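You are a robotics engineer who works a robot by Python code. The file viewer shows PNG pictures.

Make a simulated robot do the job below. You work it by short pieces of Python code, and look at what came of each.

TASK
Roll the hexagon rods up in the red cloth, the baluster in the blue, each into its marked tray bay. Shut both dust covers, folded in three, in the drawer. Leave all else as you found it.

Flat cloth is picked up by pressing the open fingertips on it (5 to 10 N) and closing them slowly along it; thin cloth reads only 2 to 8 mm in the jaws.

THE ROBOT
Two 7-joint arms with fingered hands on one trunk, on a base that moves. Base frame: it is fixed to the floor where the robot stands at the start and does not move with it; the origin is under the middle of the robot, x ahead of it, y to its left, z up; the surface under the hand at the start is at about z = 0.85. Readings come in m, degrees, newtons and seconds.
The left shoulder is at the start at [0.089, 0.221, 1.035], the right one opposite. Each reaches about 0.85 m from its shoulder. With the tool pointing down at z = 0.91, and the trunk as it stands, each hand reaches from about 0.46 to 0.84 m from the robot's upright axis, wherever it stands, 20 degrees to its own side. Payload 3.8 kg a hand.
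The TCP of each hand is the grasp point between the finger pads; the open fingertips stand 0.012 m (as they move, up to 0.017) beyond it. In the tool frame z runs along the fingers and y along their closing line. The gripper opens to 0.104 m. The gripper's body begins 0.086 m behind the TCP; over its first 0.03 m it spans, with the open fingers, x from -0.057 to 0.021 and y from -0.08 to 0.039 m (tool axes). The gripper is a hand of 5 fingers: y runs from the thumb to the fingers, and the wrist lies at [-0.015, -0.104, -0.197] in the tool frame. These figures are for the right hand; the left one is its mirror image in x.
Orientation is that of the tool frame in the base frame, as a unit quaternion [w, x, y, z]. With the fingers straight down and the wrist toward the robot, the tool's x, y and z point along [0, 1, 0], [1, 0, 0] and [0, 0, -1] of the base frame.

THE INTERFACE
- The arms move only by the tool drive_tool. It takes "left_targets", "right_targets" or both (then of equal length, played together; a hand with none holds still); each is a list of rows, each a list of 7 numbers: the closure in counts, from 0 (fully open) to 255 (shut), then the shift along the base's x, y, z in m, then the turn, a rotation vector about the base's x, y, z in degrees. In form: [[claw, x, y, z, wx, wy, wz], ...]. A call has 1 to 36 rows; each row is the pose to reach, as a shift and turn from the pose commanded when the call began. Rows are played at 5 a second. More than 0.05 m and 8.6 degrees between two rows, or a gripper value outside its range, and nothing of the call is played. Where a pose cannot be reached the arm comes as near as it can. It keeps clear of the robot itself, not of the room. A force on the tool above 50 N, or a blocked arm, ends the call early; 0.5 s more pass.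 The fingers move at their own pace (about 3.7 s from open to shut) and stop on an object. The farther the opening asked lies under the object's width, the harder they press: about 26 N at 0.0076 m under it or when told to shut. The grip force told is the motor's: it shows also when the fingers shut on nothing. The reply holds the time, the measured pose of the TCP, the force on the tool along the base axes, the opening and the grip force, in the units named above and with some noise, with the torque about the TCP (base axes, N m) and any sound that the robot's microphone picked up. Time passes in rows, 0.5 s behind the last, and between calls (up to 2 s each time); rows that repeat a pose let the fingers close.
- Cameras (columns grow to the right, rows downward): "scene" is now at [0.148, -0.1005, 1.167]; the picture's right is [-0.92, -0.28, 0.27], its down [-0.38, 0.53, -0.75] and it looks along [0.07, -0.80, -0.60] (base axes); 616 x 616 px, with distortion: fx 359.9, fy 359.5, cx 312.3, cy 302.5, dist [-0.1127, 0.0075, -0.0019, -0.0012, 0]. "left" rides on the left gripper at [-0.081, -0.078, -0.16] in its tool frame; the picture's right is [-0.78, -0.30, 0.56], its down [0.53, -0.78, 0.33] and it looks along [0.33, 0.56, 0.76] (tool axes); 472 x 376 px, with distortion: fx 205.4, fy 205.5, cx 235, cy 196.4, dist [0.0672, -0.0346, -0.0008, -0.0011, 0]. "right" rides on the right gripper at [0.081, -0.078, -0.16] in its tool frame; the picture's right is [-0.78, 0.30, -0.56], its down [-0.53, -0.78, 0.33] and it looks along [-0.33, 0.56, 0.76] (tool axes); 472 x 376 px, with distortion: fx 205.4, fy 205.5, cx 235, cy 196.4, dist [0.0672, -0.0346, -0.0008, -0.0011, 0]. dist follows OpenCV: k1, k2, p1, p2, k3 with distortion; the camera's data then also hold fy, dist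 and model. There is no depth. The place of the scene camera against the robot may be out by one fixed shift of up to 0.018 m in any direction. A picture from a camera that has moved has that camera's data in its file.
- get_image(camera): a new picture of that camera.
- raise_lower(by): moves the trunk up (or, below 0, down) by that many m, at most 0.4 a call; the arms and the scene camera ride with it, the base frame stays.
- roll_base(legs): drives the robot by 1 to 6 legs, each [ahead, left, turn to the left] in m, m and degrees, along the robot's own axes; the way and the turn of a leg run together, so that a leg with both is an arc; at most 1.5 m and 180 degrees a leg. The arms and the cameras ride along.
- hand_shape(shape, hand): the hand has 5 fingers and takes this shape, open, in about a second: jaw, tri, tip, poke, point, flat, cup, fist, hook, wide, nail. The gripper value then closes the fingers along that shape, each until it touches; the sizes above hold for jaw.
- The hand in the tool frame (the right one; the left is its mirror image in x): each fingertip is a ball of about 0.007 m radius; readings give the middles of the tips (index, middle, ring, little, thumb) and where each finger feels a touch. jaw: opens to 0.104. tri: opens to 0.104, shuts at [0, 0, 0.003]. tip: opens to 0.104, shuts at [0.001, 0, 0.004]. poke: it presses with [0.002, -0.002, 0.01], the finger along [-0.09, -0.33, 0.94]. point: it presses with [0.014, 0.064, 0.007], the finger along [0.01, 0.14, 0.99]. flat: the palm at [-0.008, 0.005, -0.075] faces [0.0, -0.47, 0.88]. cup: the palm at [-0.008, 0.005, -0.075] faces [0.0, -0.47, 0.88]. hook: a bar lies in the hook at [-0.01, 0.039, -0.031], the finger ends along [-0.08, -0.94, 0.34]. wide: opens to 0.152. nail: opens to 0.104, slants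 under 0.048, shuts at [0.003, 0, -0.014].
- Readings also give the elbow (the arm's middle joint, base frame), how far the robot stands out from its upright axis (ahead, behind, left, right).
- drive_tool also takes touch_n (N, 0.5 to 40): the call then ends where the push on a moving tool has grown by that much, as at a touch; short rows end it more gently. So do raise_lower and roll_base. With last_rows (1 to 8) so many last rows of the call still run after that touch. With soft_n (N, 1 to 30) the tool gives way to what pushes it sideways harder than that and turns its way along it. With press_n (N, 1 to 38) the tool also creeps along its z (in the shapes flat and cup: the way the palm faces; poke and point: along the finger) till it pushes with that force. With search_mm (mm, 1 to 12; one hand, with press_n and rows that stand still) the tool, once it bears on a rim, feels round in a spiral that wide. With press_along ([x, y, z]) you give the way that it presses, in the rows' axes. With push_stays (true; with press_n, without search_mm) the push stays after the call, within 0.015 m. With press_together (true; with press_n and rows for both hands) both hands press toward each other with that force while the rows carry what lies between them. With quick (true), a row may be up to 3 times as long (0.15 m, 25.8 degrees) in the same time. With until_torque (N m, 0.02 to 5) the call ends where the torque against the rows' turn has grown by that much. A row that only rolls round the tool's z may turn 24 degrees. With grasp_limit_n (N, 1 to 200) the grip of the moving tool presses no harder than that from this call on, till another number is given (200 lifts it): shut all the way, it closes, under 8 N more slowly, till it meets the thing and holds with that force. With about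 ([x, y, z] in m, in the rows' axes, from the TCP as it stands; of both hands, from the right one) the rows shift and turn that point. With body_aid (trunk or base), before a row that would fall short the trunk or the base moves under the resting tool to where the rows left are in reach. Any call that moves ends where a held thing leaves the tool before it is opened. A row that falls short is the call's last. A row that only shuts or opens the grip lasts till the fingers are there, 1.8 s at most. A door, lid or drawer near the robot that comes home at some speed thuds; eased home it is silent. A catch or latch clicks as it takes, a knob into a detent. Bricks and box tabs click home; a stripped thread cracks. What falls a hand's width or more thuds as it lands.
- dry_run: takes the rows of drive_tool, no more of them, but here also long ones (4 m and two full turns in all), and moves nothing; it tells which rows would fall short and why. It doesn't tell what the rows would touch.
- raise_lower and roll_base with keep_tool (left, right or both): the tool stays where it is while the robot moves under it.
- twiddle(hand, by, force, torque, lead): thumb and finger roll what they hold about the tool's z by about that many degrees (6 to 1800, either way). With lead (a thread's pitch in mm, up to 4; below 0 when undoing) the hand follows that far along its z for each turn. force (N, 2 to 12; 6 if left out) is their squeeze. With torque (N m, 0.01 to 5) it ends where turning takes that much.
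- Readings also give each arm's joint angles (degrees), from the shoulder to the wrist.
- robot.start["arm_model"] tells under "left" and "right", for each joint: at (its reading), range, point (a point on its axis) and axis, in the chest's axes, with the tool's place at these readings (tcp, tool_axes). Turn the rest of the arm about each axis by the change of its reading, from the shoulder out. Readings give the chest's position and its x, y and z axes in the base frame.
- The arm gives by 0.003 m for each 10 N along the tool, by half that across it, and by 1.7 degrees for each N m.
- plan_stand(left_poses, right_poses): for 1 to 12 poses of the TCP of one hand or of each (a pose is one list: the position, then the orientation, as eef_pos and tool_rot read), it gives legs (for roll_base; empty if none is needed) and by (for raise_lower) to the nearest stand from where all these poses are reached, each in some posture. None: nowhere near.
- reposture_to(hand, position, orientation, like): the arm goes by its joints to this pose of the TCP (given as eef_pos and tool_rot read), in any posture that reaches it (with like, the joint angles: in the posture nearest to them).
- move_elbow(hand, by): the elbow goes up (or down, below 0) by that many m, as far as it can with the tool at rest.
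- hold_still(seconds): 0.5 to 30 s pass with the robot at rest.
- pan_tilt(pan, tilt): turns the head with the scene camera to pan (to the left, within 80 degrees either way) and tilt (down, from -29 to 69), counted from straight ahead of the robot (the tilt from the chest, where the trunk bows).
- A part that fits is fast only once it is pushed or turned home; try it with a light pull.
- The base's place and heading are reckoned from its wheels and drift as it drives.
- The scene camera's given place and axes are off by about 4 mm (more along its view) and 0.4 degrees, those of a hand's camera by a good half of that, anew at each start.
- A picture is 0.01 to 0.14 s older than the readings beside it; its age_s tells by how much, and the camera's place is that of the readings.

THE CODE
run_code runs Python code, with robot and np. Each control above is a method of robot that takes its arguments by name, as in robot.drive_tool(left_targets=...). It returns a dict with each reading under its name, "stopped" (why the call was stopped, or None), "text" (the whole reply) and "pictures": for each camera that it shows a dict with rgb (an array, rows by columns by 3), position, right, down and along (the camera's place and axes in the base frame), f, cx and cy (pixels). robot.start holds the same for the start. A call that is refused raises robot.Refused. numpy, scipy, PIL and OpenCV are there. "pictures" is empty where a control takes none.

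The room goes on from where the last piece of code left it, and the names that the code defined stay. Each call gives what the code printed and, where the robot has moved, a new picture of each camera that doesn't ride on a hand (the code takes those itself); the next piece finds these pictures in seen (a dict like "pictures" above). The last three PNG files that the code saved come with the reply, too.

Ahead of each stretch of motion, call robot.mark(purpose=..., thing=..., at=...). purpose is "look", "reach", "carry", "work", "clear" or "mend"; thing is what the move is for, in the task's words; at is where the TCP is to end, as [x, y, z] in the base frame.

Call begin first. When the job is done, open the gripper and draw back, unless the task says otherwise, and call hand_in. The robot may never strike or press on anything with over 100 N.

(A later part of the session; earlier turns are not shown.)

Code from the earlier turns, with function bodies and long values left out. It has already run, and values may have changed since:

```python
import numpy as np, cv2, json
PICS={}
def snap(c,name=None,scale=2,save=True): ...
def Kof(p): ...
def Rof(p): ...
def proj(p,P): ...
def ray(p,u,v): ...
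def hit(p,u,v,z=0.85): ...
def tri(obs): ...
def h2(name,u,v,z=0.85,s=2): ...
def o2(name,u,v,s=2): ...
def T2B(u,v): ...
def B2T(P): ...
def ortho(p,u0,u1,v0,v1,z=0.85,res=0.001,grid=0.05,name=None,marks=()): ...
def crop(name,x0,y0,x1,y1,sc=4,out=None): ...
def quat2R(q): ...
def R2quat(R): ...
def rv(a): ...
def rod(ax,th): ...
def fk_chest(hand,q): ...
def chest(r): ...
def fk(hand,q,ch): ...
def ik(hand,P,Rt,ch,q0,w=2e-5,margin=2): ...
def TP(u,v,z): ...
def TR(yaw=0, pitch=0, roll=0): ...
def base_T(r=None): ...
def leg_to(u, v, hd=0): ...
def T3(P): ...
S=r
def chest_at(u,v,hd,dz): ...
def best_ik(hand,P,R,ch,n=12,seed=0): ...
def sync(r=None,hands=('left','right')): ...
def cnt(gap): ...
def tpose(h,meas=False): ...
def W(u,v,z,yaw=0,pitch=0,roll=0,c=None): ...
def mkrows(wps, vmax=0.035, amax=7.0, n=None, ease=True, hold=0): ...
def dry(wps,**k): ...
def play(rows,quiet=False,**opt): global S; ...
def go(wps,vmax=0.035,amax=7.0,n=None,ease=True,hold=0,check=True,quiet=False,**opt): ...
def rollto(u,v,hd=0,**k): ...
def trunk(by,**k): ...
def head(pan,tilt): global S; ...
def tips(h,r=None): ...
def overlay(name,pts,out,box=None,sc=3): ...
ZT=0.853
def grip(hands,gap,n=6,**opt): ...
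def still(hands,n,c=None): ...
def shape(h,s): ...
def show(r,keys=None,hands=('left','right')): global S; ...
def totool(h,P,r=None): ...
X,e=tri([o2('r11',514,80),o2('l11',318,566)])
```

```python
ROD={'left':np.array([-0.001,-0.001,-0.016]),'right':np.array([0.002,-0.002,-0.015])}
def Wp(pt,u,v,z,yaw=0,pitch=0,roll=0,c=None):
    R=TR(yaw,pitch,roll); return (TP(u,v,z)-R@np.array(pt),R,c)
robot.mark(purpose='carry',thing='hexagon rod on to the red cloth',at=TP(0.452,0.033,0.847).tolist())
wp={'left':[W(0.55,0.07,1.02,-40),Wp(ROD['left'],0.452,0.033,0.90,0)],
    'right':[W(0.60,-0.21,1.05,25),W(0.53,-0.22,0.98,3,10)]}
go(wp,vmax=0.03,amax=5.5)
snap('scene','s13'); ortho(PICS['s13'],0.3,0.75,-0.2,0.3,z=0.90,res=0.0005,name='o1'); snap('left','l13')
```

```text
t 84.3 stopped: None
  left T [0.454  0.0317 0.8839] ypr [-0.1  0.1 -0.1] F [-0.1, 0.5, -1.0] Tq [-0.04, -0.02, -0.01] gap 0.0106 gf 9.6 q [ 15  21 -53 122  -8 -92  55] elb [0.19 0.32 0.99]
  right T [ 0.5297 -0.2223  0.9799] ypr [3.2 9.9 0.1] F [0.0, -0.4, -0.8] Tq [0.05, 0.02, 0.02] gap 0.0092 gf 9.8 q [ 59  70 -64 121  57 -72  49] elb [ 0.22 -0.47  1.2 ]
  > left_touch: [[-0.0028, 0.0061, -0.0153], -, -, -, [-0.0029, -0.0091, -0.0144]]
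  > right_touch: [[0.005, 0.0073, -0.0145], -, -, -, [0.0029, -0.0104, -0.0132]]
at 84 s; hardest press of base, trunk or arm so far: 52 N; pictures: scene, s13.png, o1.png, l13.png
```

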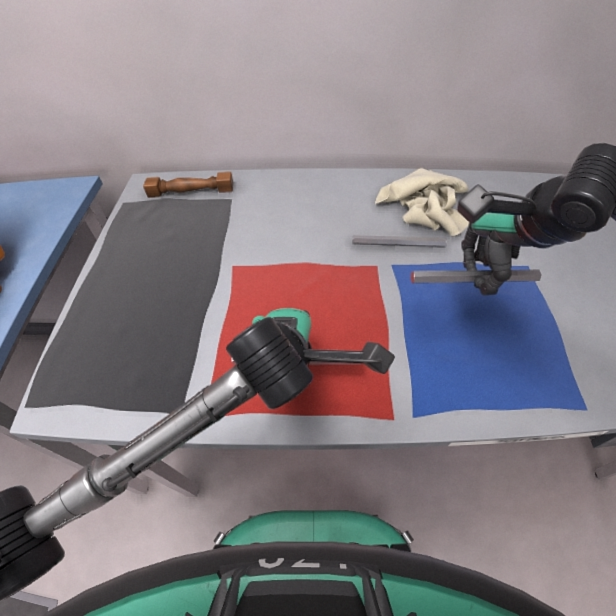

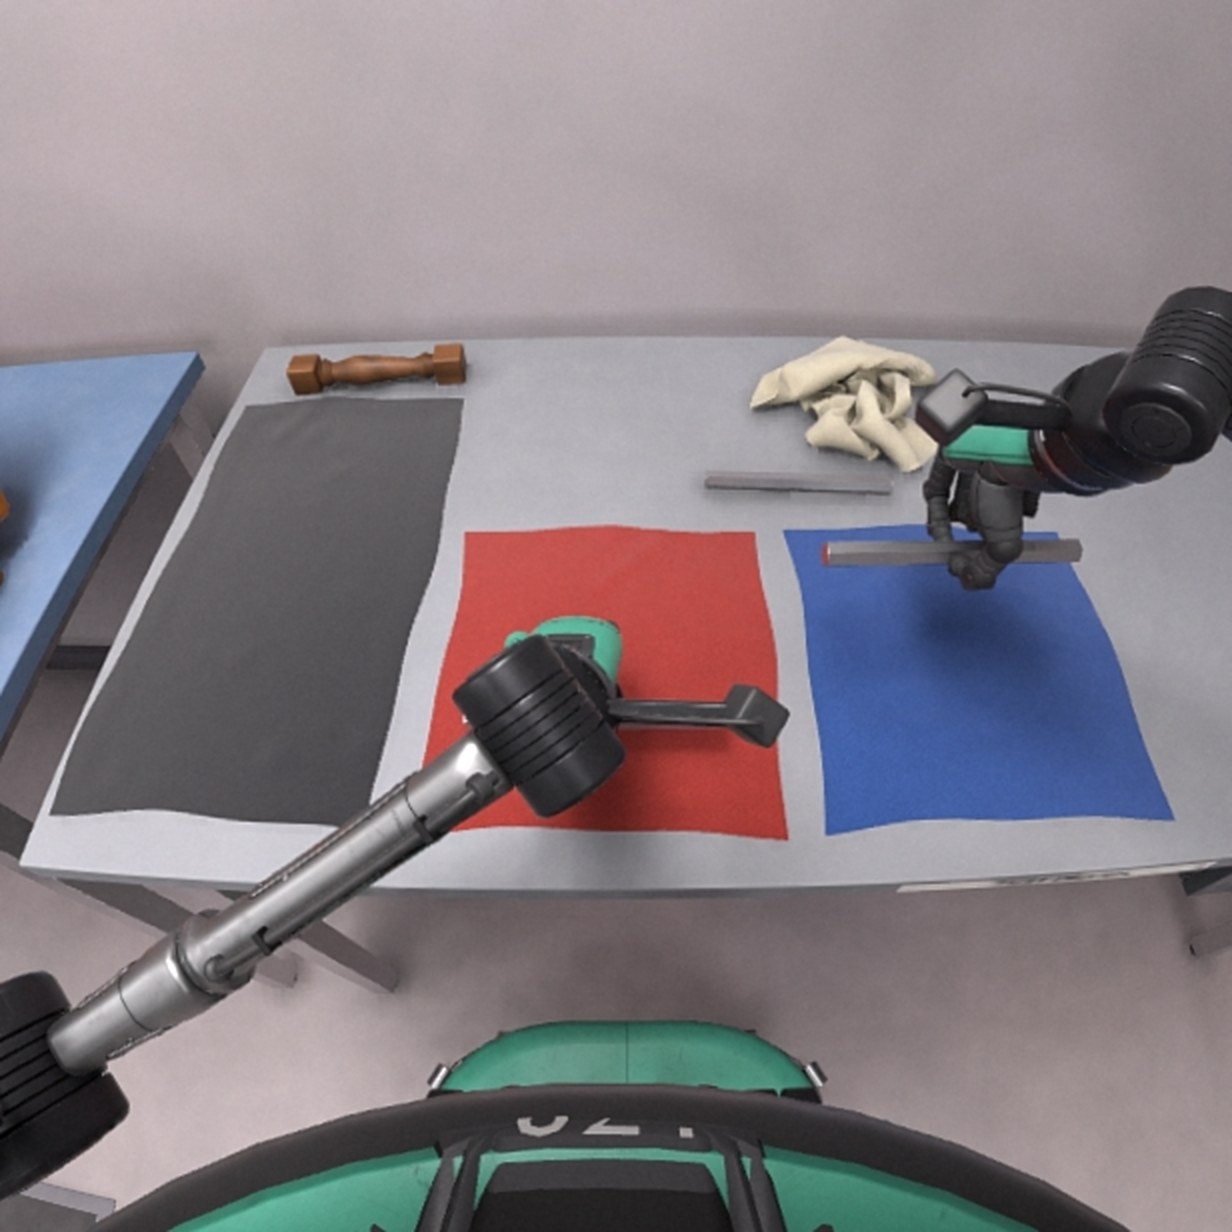

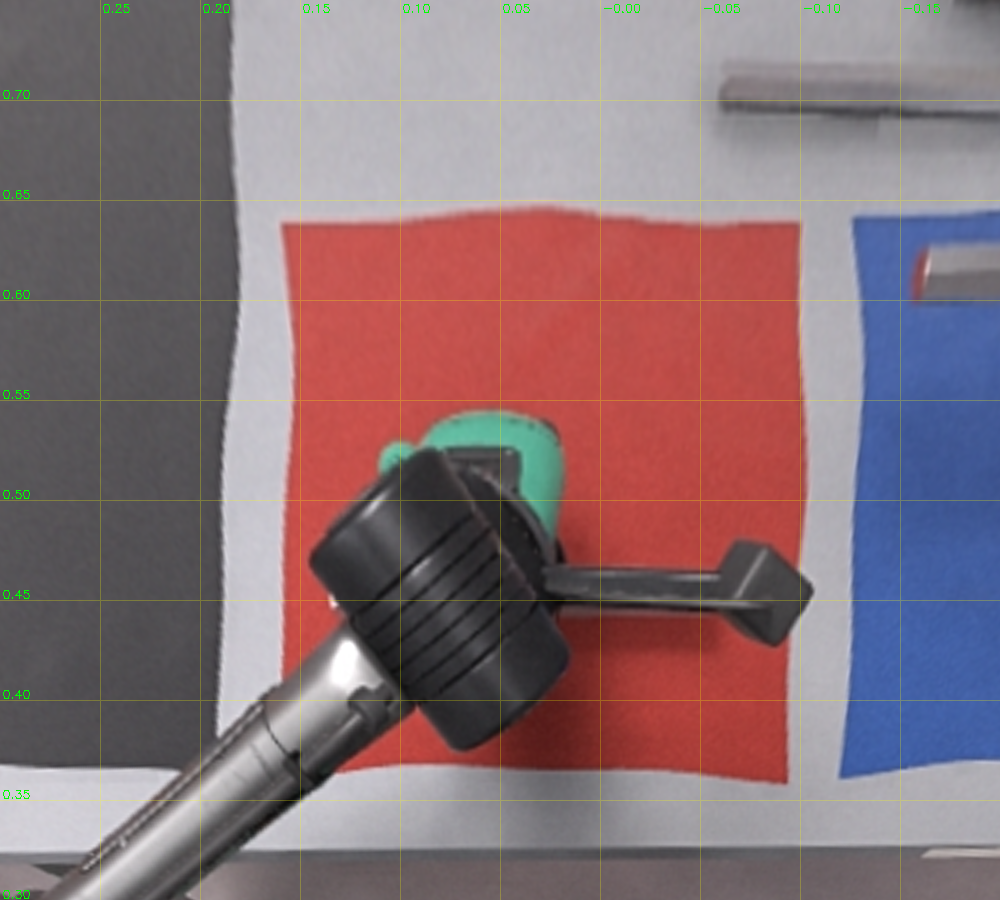

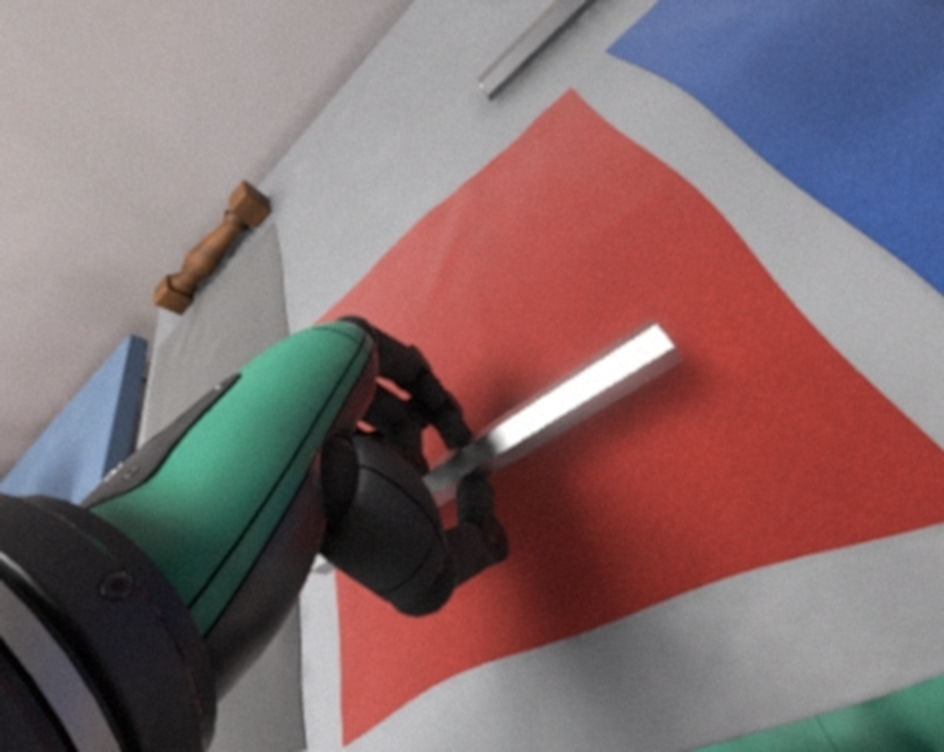

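```python
go({'left':[W(0.454,0.032,0.857,0)]},vmax=0.015,quiet=True)
r=go({'left':[W(0.454,0.032,0.8475,0)]},n=3,ease=False,touch_n=2.5)
robot.mark(purpose='clear',thing='hexagon rod',at=TP(0.48,0.24,0.95).tolist())
grip('left',0.027,2)
go({'left':[W(0.454,0.032,0.895,0)]},vmax=0.02,quiet=True)
snap('left','l14')
robot.mark(purpose='carry',thing='second hexagon rod on to the red cloth',at=TP(0.484,0.033,0.856).tolist())
wp={'left':[W(0.46,0.12,0.93,0),W(0.47,0.27,0.95,0)],
    'right':[W(0.515,-0.14,0.955,3,12),Wp(ROD['right'],0.484,0.033,0.90,2,15)]}
go(wp,vmax=0.03)
snap('scene','s14'); ortho(PICS['s14'],0.3,0.75,-0.2,0.3,z=0.862,res=0.0005,name='o1'); snap('right','r14')
```

```text
t 86.2 stopped: None
  left T [0.455  0.0297 0.8483] ypr [ 0.2  0.1 -0.1] F [-0.1, 0.0, 0.3] Tq [0.03, 0.01, 0.02] gap 0.0106 gf 9.7 q [ 13  21 -54 118 -10 -86  57] elb [0.18 0.32 0.98]
  > left_touch: [[-0.0032, 0.0071, -0.0151], -, -, -, [-0.0036, -0.0088, -0.0136]]
t 87.9 stopped: None
  left T [0.4548 0.0299 0.847 ] ypr [ 0.2  0.1 -0.1] F [-0.1, 0.1, -0.2] Tq [-0.02, -0.02, 0.0] gap 0.0274 gf 0.0 q [ 13  21 -54 118 -10 -86  57] elb [0.18 0.32 0.98]
  > left_mean force: [0.0, 0.04, 0.41]
t 91.7 stopped: None
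  left T [0.4713 0.2678 0.95  ] ypr [ 0.2  0.3 -0. ] F [-0.4, 0.1, 0.0] Tq [-0.01, -0.06, 0.01] gap 0.0274 gf 0.0 q [ -8  58  -6 137  31 -74  43] elb [0.11 0.48 1.1 ]
  right T [0.4825 0.0286 0.8845] ypr [ 2.2 14.9 -0. ] F [0.4, 0.0, -1.3] Tq [0.01, 0.05, 0.0] gap 0.0092 gf 9.6 q [ 56  25 -79 107  36 -88  75] elb [ 0.34 -0.3   1.1 ]
  > right_touch: [[0.0032, 0.007, -0.015], -, -, -, [0.0032, -0.01, -0.0126]]
at 92 s; hardest press of base, trunk or arm so far: 52 N; pictures: scene, s14.png, o1.png, r14.png
```

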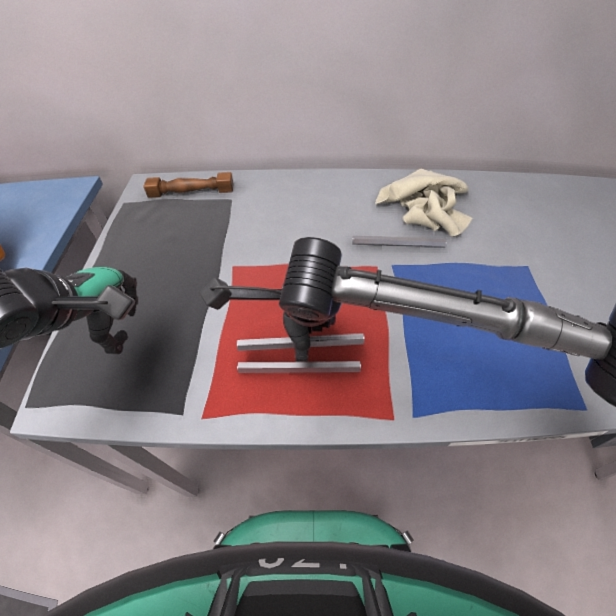

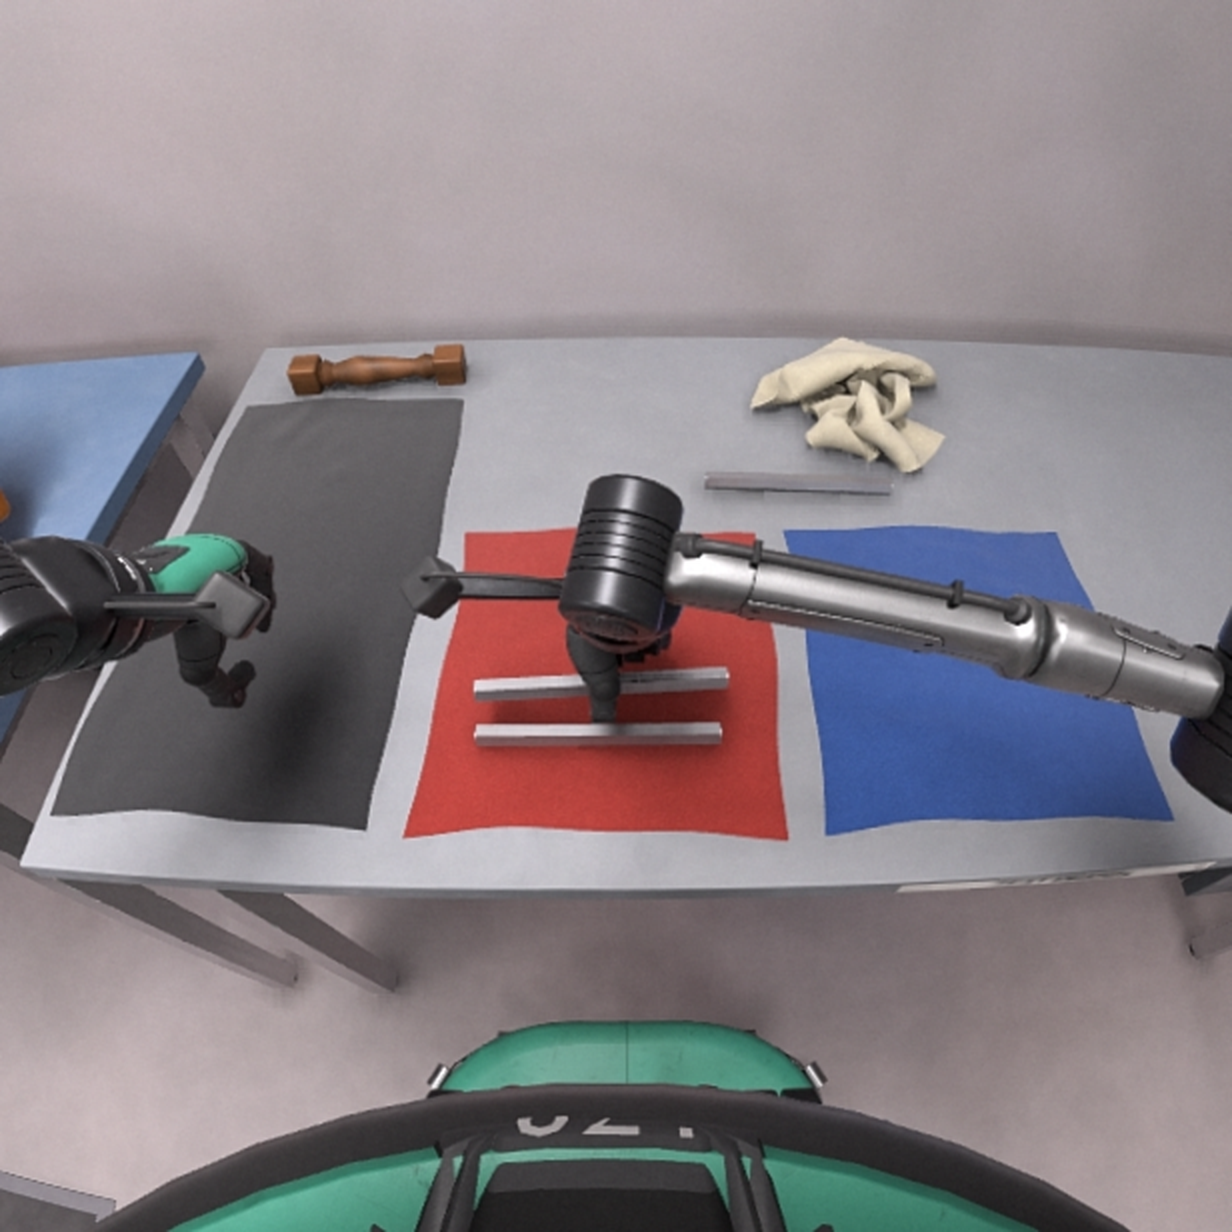

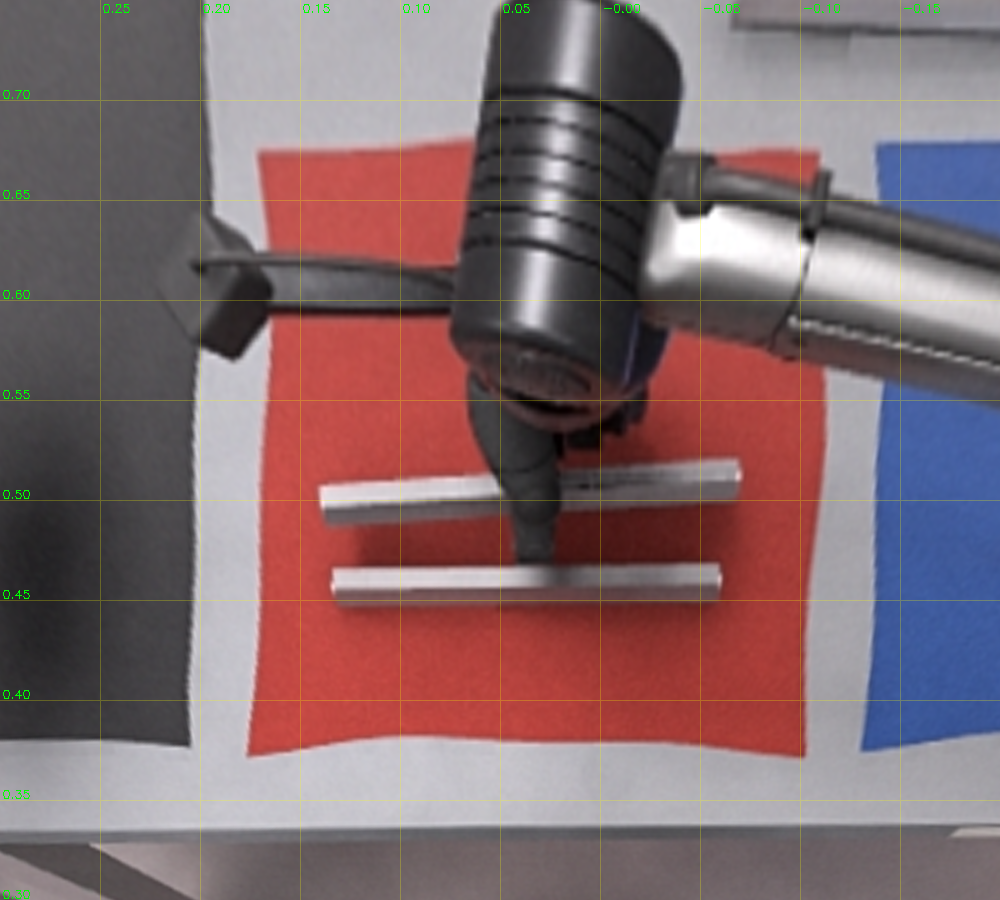

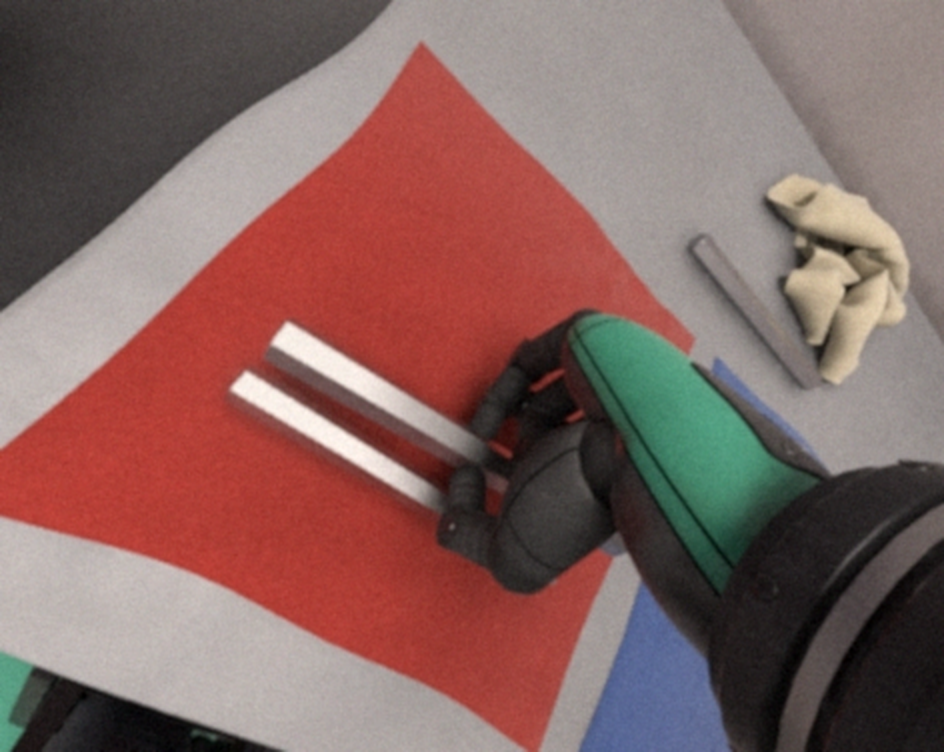

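```python
go({'right':[Wp(ROD['right'],0.486,0.035,0.879,-1.5,15)]},vmax=0.012,quiet=True)
r=go({'right':[Wp(ROD['right'],0.486,0.035,0.868,-1.5,15)]},n=4,ease=False,touch_n=2.0)
robot.mark(purpose='clear',thing='hexagon rod',at=TP(0.49,0.035,0.91).tolist())
grip('right',0.027,2)
P,e=tpose('right')
go({'right':[W(P[0]+0.003,P[1],0.90,-1.5,12)]},vmax=0.02,quiet=True)
robot.mark(purpose='reach',thing='third hexagon rod',at=TP(0.745,-0.163,0.846).tolist())
go({'right':[W(0.60,-0.06,0.925,-2,5),W(0.72,-0.155,0.905,-2,0),W(0.742,-0.163,0.878,-2,0,c=cnt(0.029))]},vmax=0.035)
snap('scene','s15'); ortho(PICS['s15'],0.3,0.85,-0.3,0.3,z=0.862,res=0.0005,name='o1'); snap('right','r15')
```

```text
t 94.3 stopped: stopped in row 4 (right hand): the force on the tool changed by as much as was asked; the commanded pose now lies on the row's line, as far along as the tool got
  right T [0.4851 0.0305 0.8552] ypr [-1.5 15.  -0. ] F [0.3, -0.4, -0.5] Tq [0.04, 0.06, 0.02] gap 0.0092 gf 9.4 q [ 55  24 -81 103  33 -86  79] elb [ 0.33 -0.3   1.09]
  > right_touch: [[0.0029, 0.0073, -0.0135], -, -, -, [0.0023, -0.0104, -0.0134]]
t 96.5 stopped: None
  right T [0.4841 0.0308 0.8547] ypr [-1.5 14.9  0.1] F [0.0, -0.1, 0.2] Tq [0.01, 0.0, 0.01] gap 0.0269 gf 0.1 q [ 54  24 -81 103  33 -86  79] elb [ 0.33 -0.3   1.09]
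  > right_mean force: [0.28, -0.24, 0.47]
t 100.5 stopped: None
  right T [ 0.7413 -0.1634  0.8777] ypr [-1.9 -0.1  0.1] F [-0.2, 0.1, 0.2] Tq [-0.01, 0.0, -0.01] gap 0.0283 gf 0.1 q [ 64  30 -72  65  41 -52  45] elb [ 0.35 -0.33  1.14]
at 101 s; hardest press of base, trunk or arm so far: 52 N; pictures: scene, s15.png, o1.png, r15.png
```

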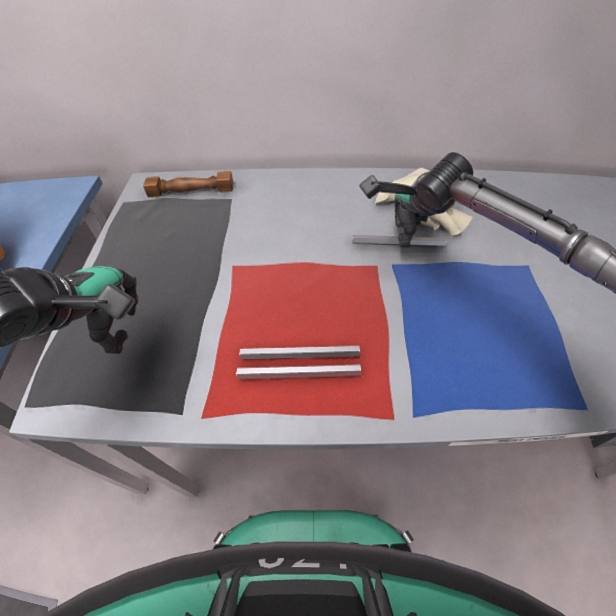

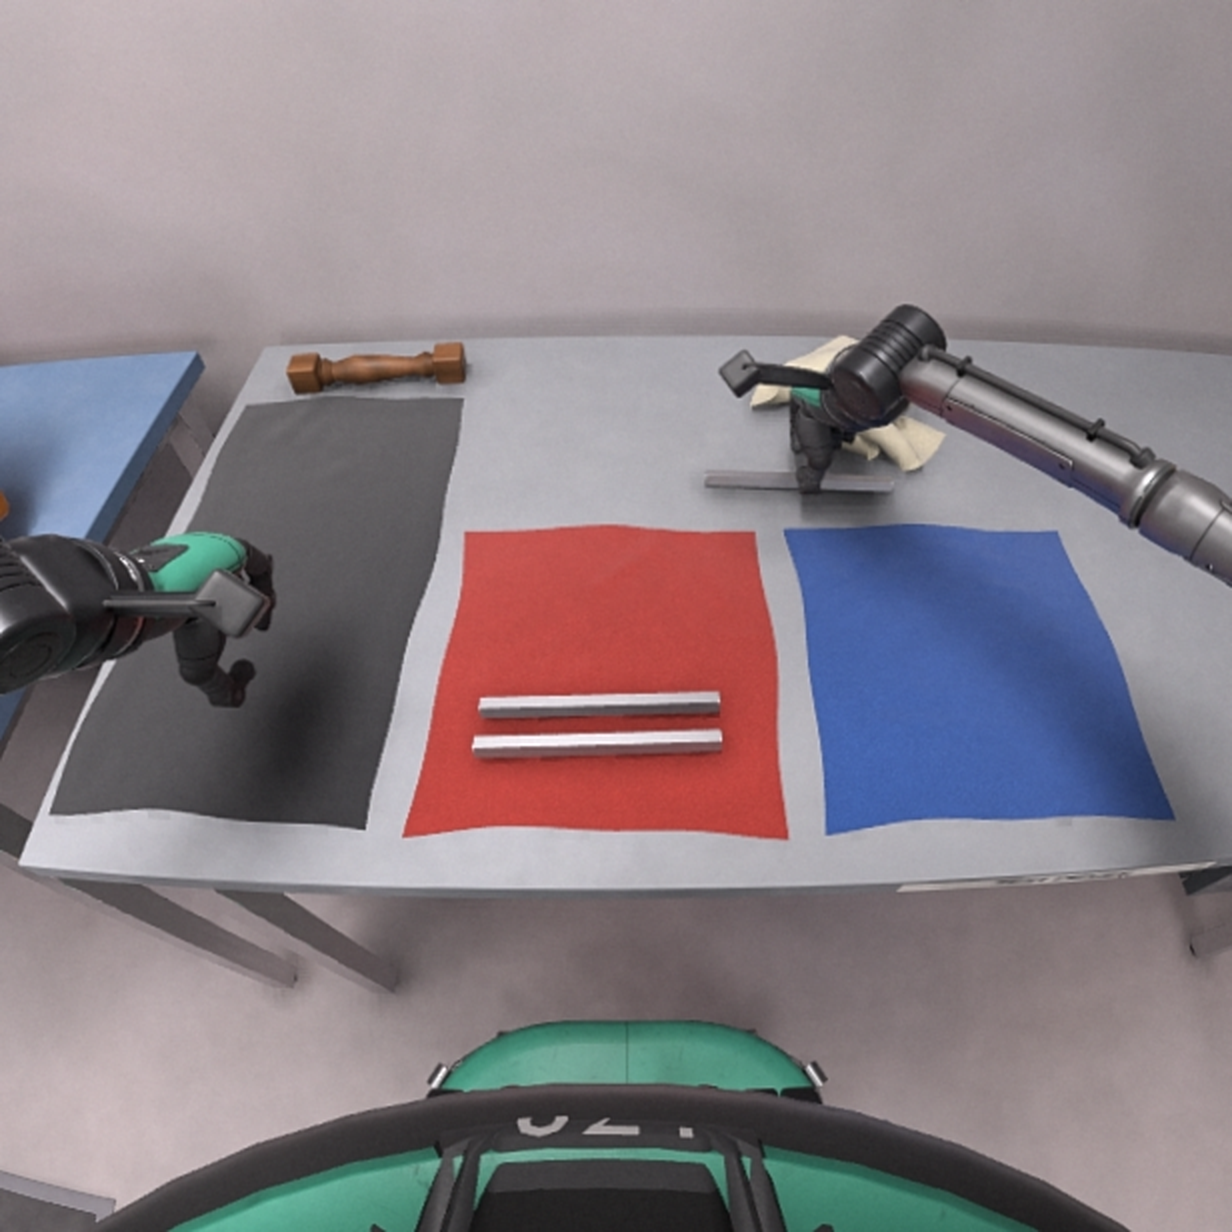

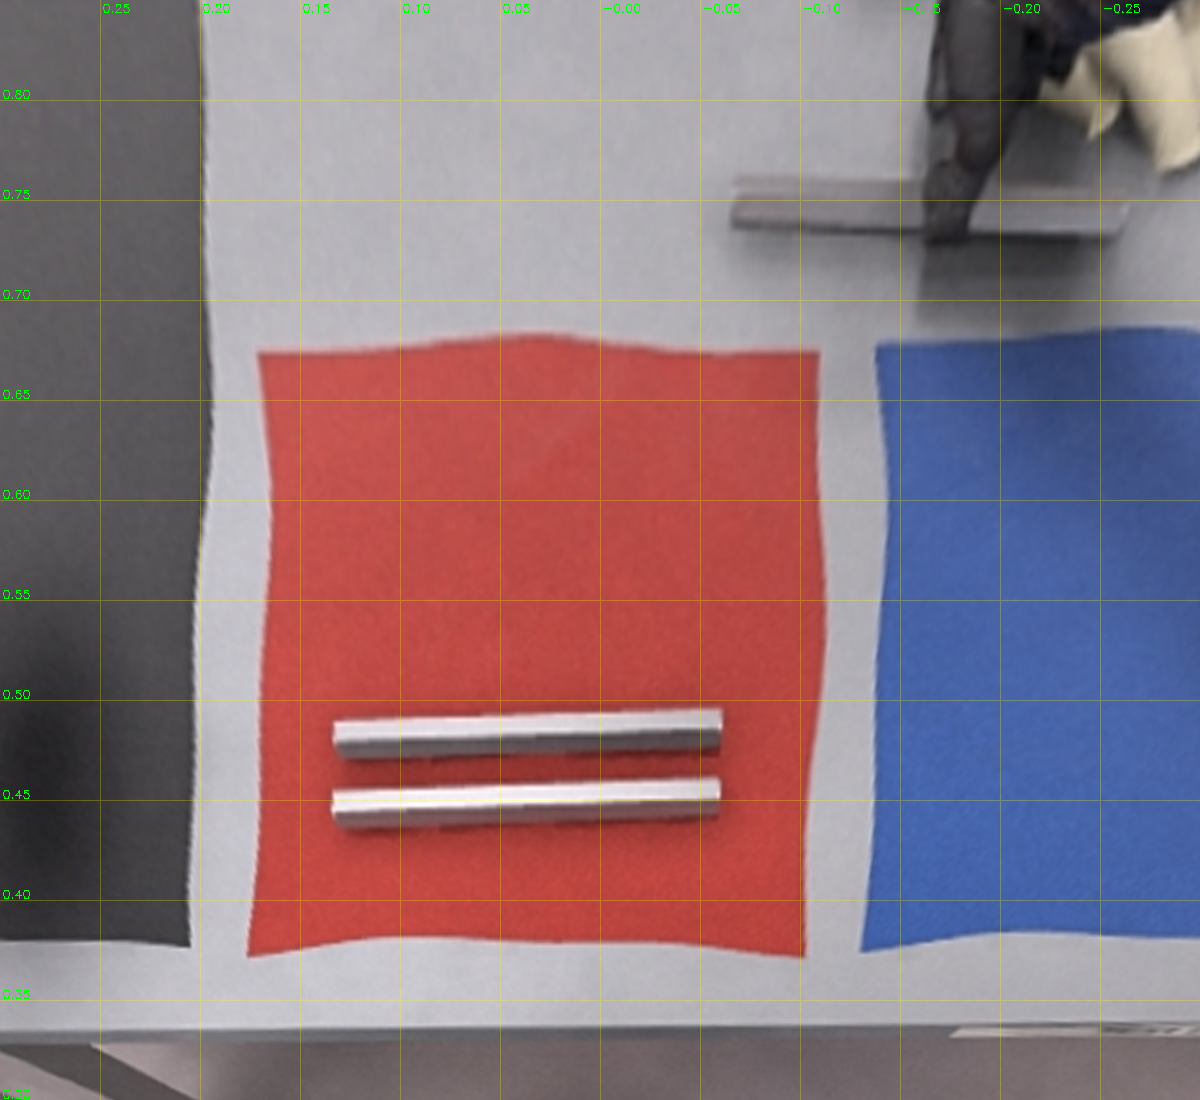

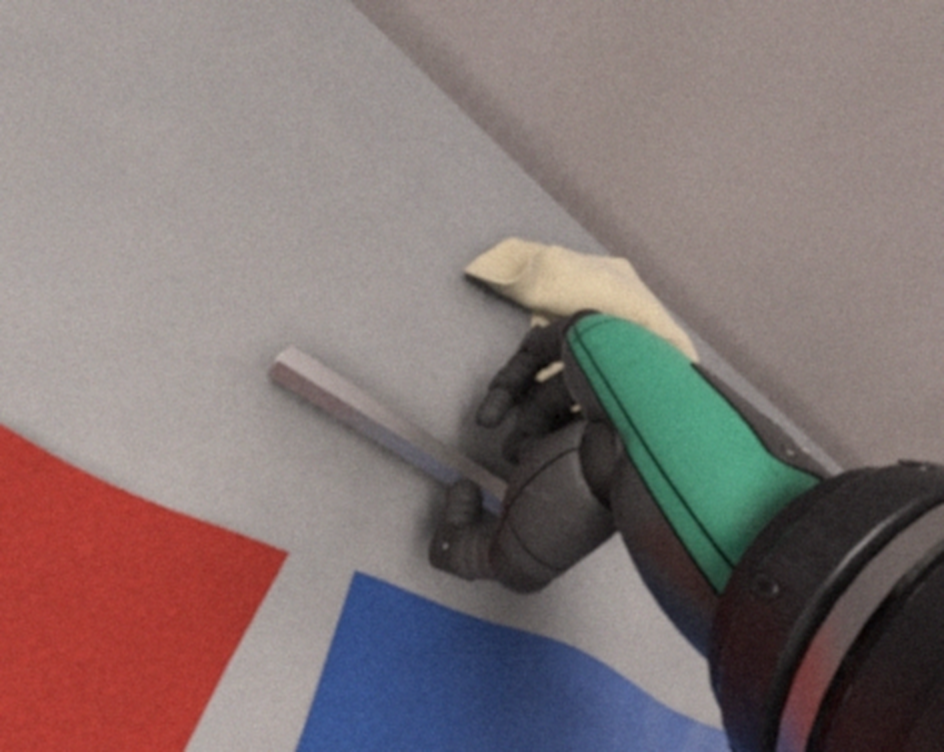

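```python
n1=T3(h2('r15',279,364,ZT+0.008)); m1=T3(h2('r15',500,497,ZT+0.008)); d=(m1-n1)/np.linalg.norm(m1-n1); c=n1+d*0.0935
ya=np.degrees(np.arctan2(d[1],d[0]))+90
print(n1,m1,ya,c)
uA=float(np.clip(c[0],0.738,0.748)); vA=float(np.clip(c[1]-0.002,-0.168,-0.157)); ya=float(np.clip(ya,-4,0))
go({'right':[W(uA,vA,0.847,ya)]},vmax=0.012)
r=play(still('right',4),press_n=3)
r=play(still('right',3,255),press_n=3,grasp_limit_n=10)
print(S['right_fingertips'],tips('right')[:,2])
robot.mark(purpose='carry',thing='third hexagon rod on to the red cloth',at=TP(0.516,0.033,0.856).tolist())
r=go({'right':[W(uA,vA,0.870,ya)]},n=4,ease=False,hold=2)
snap('right','r16')
```

```text
[ 0.7495 -0.0713  0.861 ] [ 0.7449 -0.1968  0.861 ] -2.1041480865443987 [ 0.7461 -0.1648  0.861 ]
t 101.7 stopped: None
  right T [ 0.7451 -0.1671  0.8467] ypr [-1.9 -0.2  0.1] F [-0.2, 0.0, 0.7] Tq [-0.02, -0.02, -0.01] gap 0.0283 gf 0.1 q [ 62  27 -72  59  40 -48  44] elb [ 0.35 -0.31  1.12]
  > right_touch: [[0.0062, 0.0179, -0.0059], -, -, -, -]
t 102.8 stopped: None
  right T [ 0.7455 -0.1668  0.8458] ypr [-1.9 -0.3  0.2] F [0.0, -0.6, 2.9] Tq [0.01, -0.09, -0.01] gap 0.0288 gf 0.1 q [ 62  27 -72  58  40 -48  44] elb [ 0.35 -0.31  1.12]
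  > right_mean force: [-0.17, -0.09, 1.97]
  > right_touch: [[0.006, 0.0167, -0.0066], -, -, -, -]
t 104.7 stopped: None
  right T [ 0.7452 -0.1669  0.8454] ypr [-1.9 -0.3  0.2] F [-0.9, 0.0, 3.6] Tq [-0.05, -0.04, -0.04] gap 0.0126 gf 9.6 q [ 62  27 -72  58  40 -48  44] elb [ 0.35 -0.31  1.12]
  > right_mean force: [0.03, -0.17, 3.05]
  > right_touch: [[0.0036, 0.0094, -0.0144], -, -, -, [0.0026, -0.0107, -0.0143]]
[[0.0039, 0.0117, -0.0138], [-0.0078, -0.0042, -0.0545], [-0.0244, -0.0072, -0.0634], [-0.0356, -0.0078, -0.0681], [0.0036, -0.0149, -0.0147]] [0.8593 0.8998 0.9087 0.9133 0.86  ]
t 106.0 stopped: None
  right T [ 0.7458 -0.1672  0.8686] ypr [-2.4  0.3  0.1] F [-0.1, 0.2, -1.1] Tq [-0.03, -0.02, -0.01] gap 0.0104 gf 10.4 q [ 63  28 -71  61  41 -52  44] elb [ 0.35 -0.32  1.13]
  > right_mean force: [-0.22, 0.26, -1.07]
  > right_touch: [[0.0025, 0.007, -0.0147], -, -, -, [0.0023, -0.0087, -0.0136]]
at 106 s; hardest press of base, trunk or arm so far: 52 N; pictures: scene, r16.png
```

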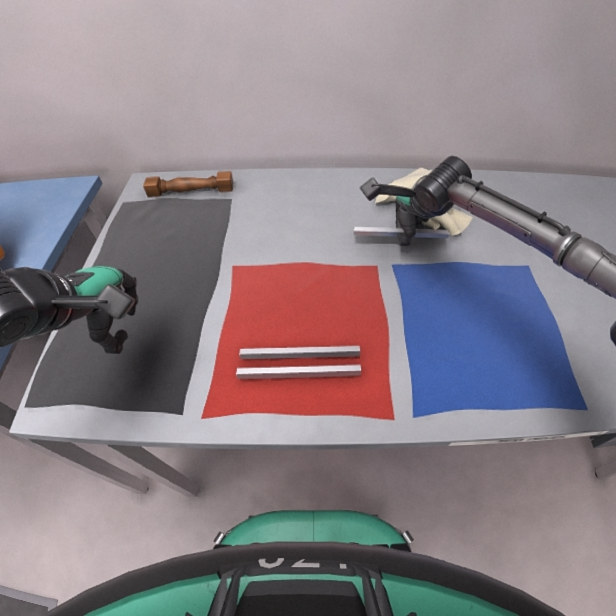

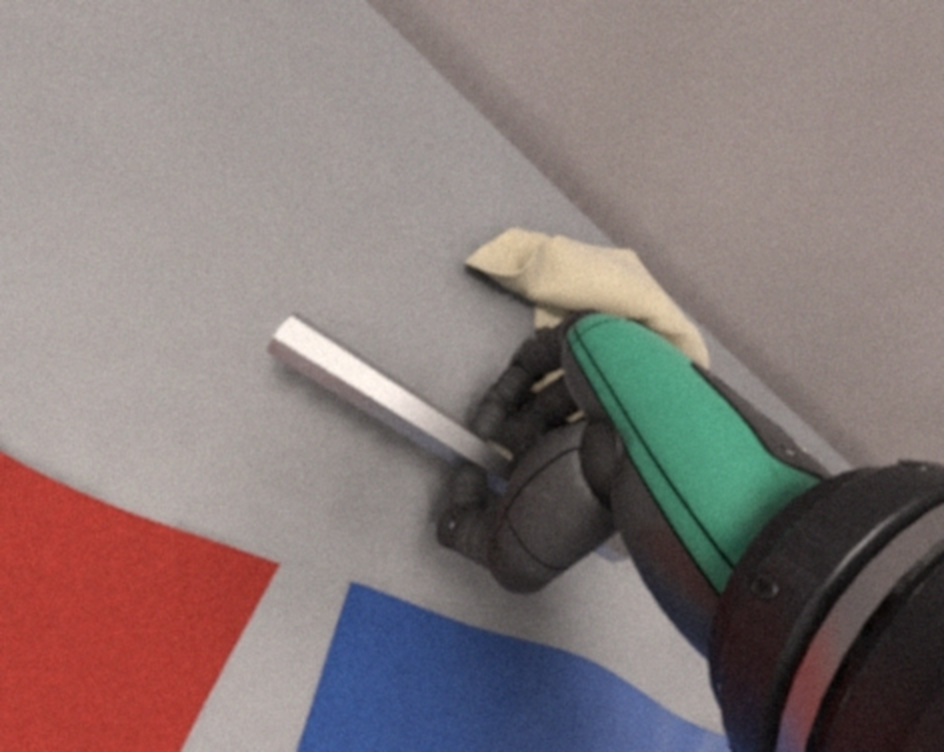

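```python
go({'right':[W(0.72,-0.15,0.90,-2,2),W(0.58,-0.02,0.91,0,11),Wp(ROD['right'],0.517,0.036,0.893,0.5,15),Wp(ROD['right'],0.516,0.036,0.879,0.5,15)]},vmax=0.03,quiet=True)
r=go({'right':[Wp(ROD['right'],0.516,0.036,0.870,0.5,15)]},n=3,ease=False,touch_n=2.0)
robot.mark(purpose='clear',thing='hexagon rod',at=TP(0.47,-0.08,0.93).tolist())
grip('right',0.027,2)
P,e=tpose('right')
go({'right':[W(P[0]+0.003,P[1],0.897,0.5,13),W(0.47,-0.07,0.935,0,5)]},vmax=0.025)
snap('scene','s16'); ortho(PICS['s16'],0.3,0.75,-0.2,0.3,z=0.862,res=0.0005,name='o1'); snap('right','r17')
```

```text
t 110.3 stopped: None
  right T [0.5146 0.0344 0.8536] ypr [ 0.1 15.1 -0.4] F [0.2, 0.0, -0.9] Tq [0.0, 0.04, 0.0] gap 0.0101 gf 9.6 q [ 55  21 -79  96  34 -83  73] elb [ 0.34 -0.28  1.09]
  > right_touch: [[0.003, 0.007, -0.0137], -, -, -, [0.0025, -0.0088, -0.015]]
t 112.0 stopped: None
  right T [0.5137 0.0347 0.8533] ypr [ 0.2 15.1 -0.4] F [0.0, 0.0, 0.4] Tq [0.01, 0.02, 0.01] gap 0.0294 gf 0.1 q [ 55  21 -80  96  34 -83  73] elb [ 0.34 -0.28  1.09]
  > right_mean force: [0.3, -0.04, 0.1]
t 114.2 stopped: None
  right T [ 0.4699 -0.0699  0.9339] ypr [-0.3  4.9  0.1] F [0.0, 0.1, 0.8] Tq [-0.01, 0.06, 0.0] gap 0.0277 gf 0.0 q [ 56  47 -77 130  31 -87  79] elb [ 0.29 -0.4   1.13]
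at 114 s; hardest press of base, trunk or arm so far: 52 N; pictures: scene, s16.png, o1.png, r17.png
```

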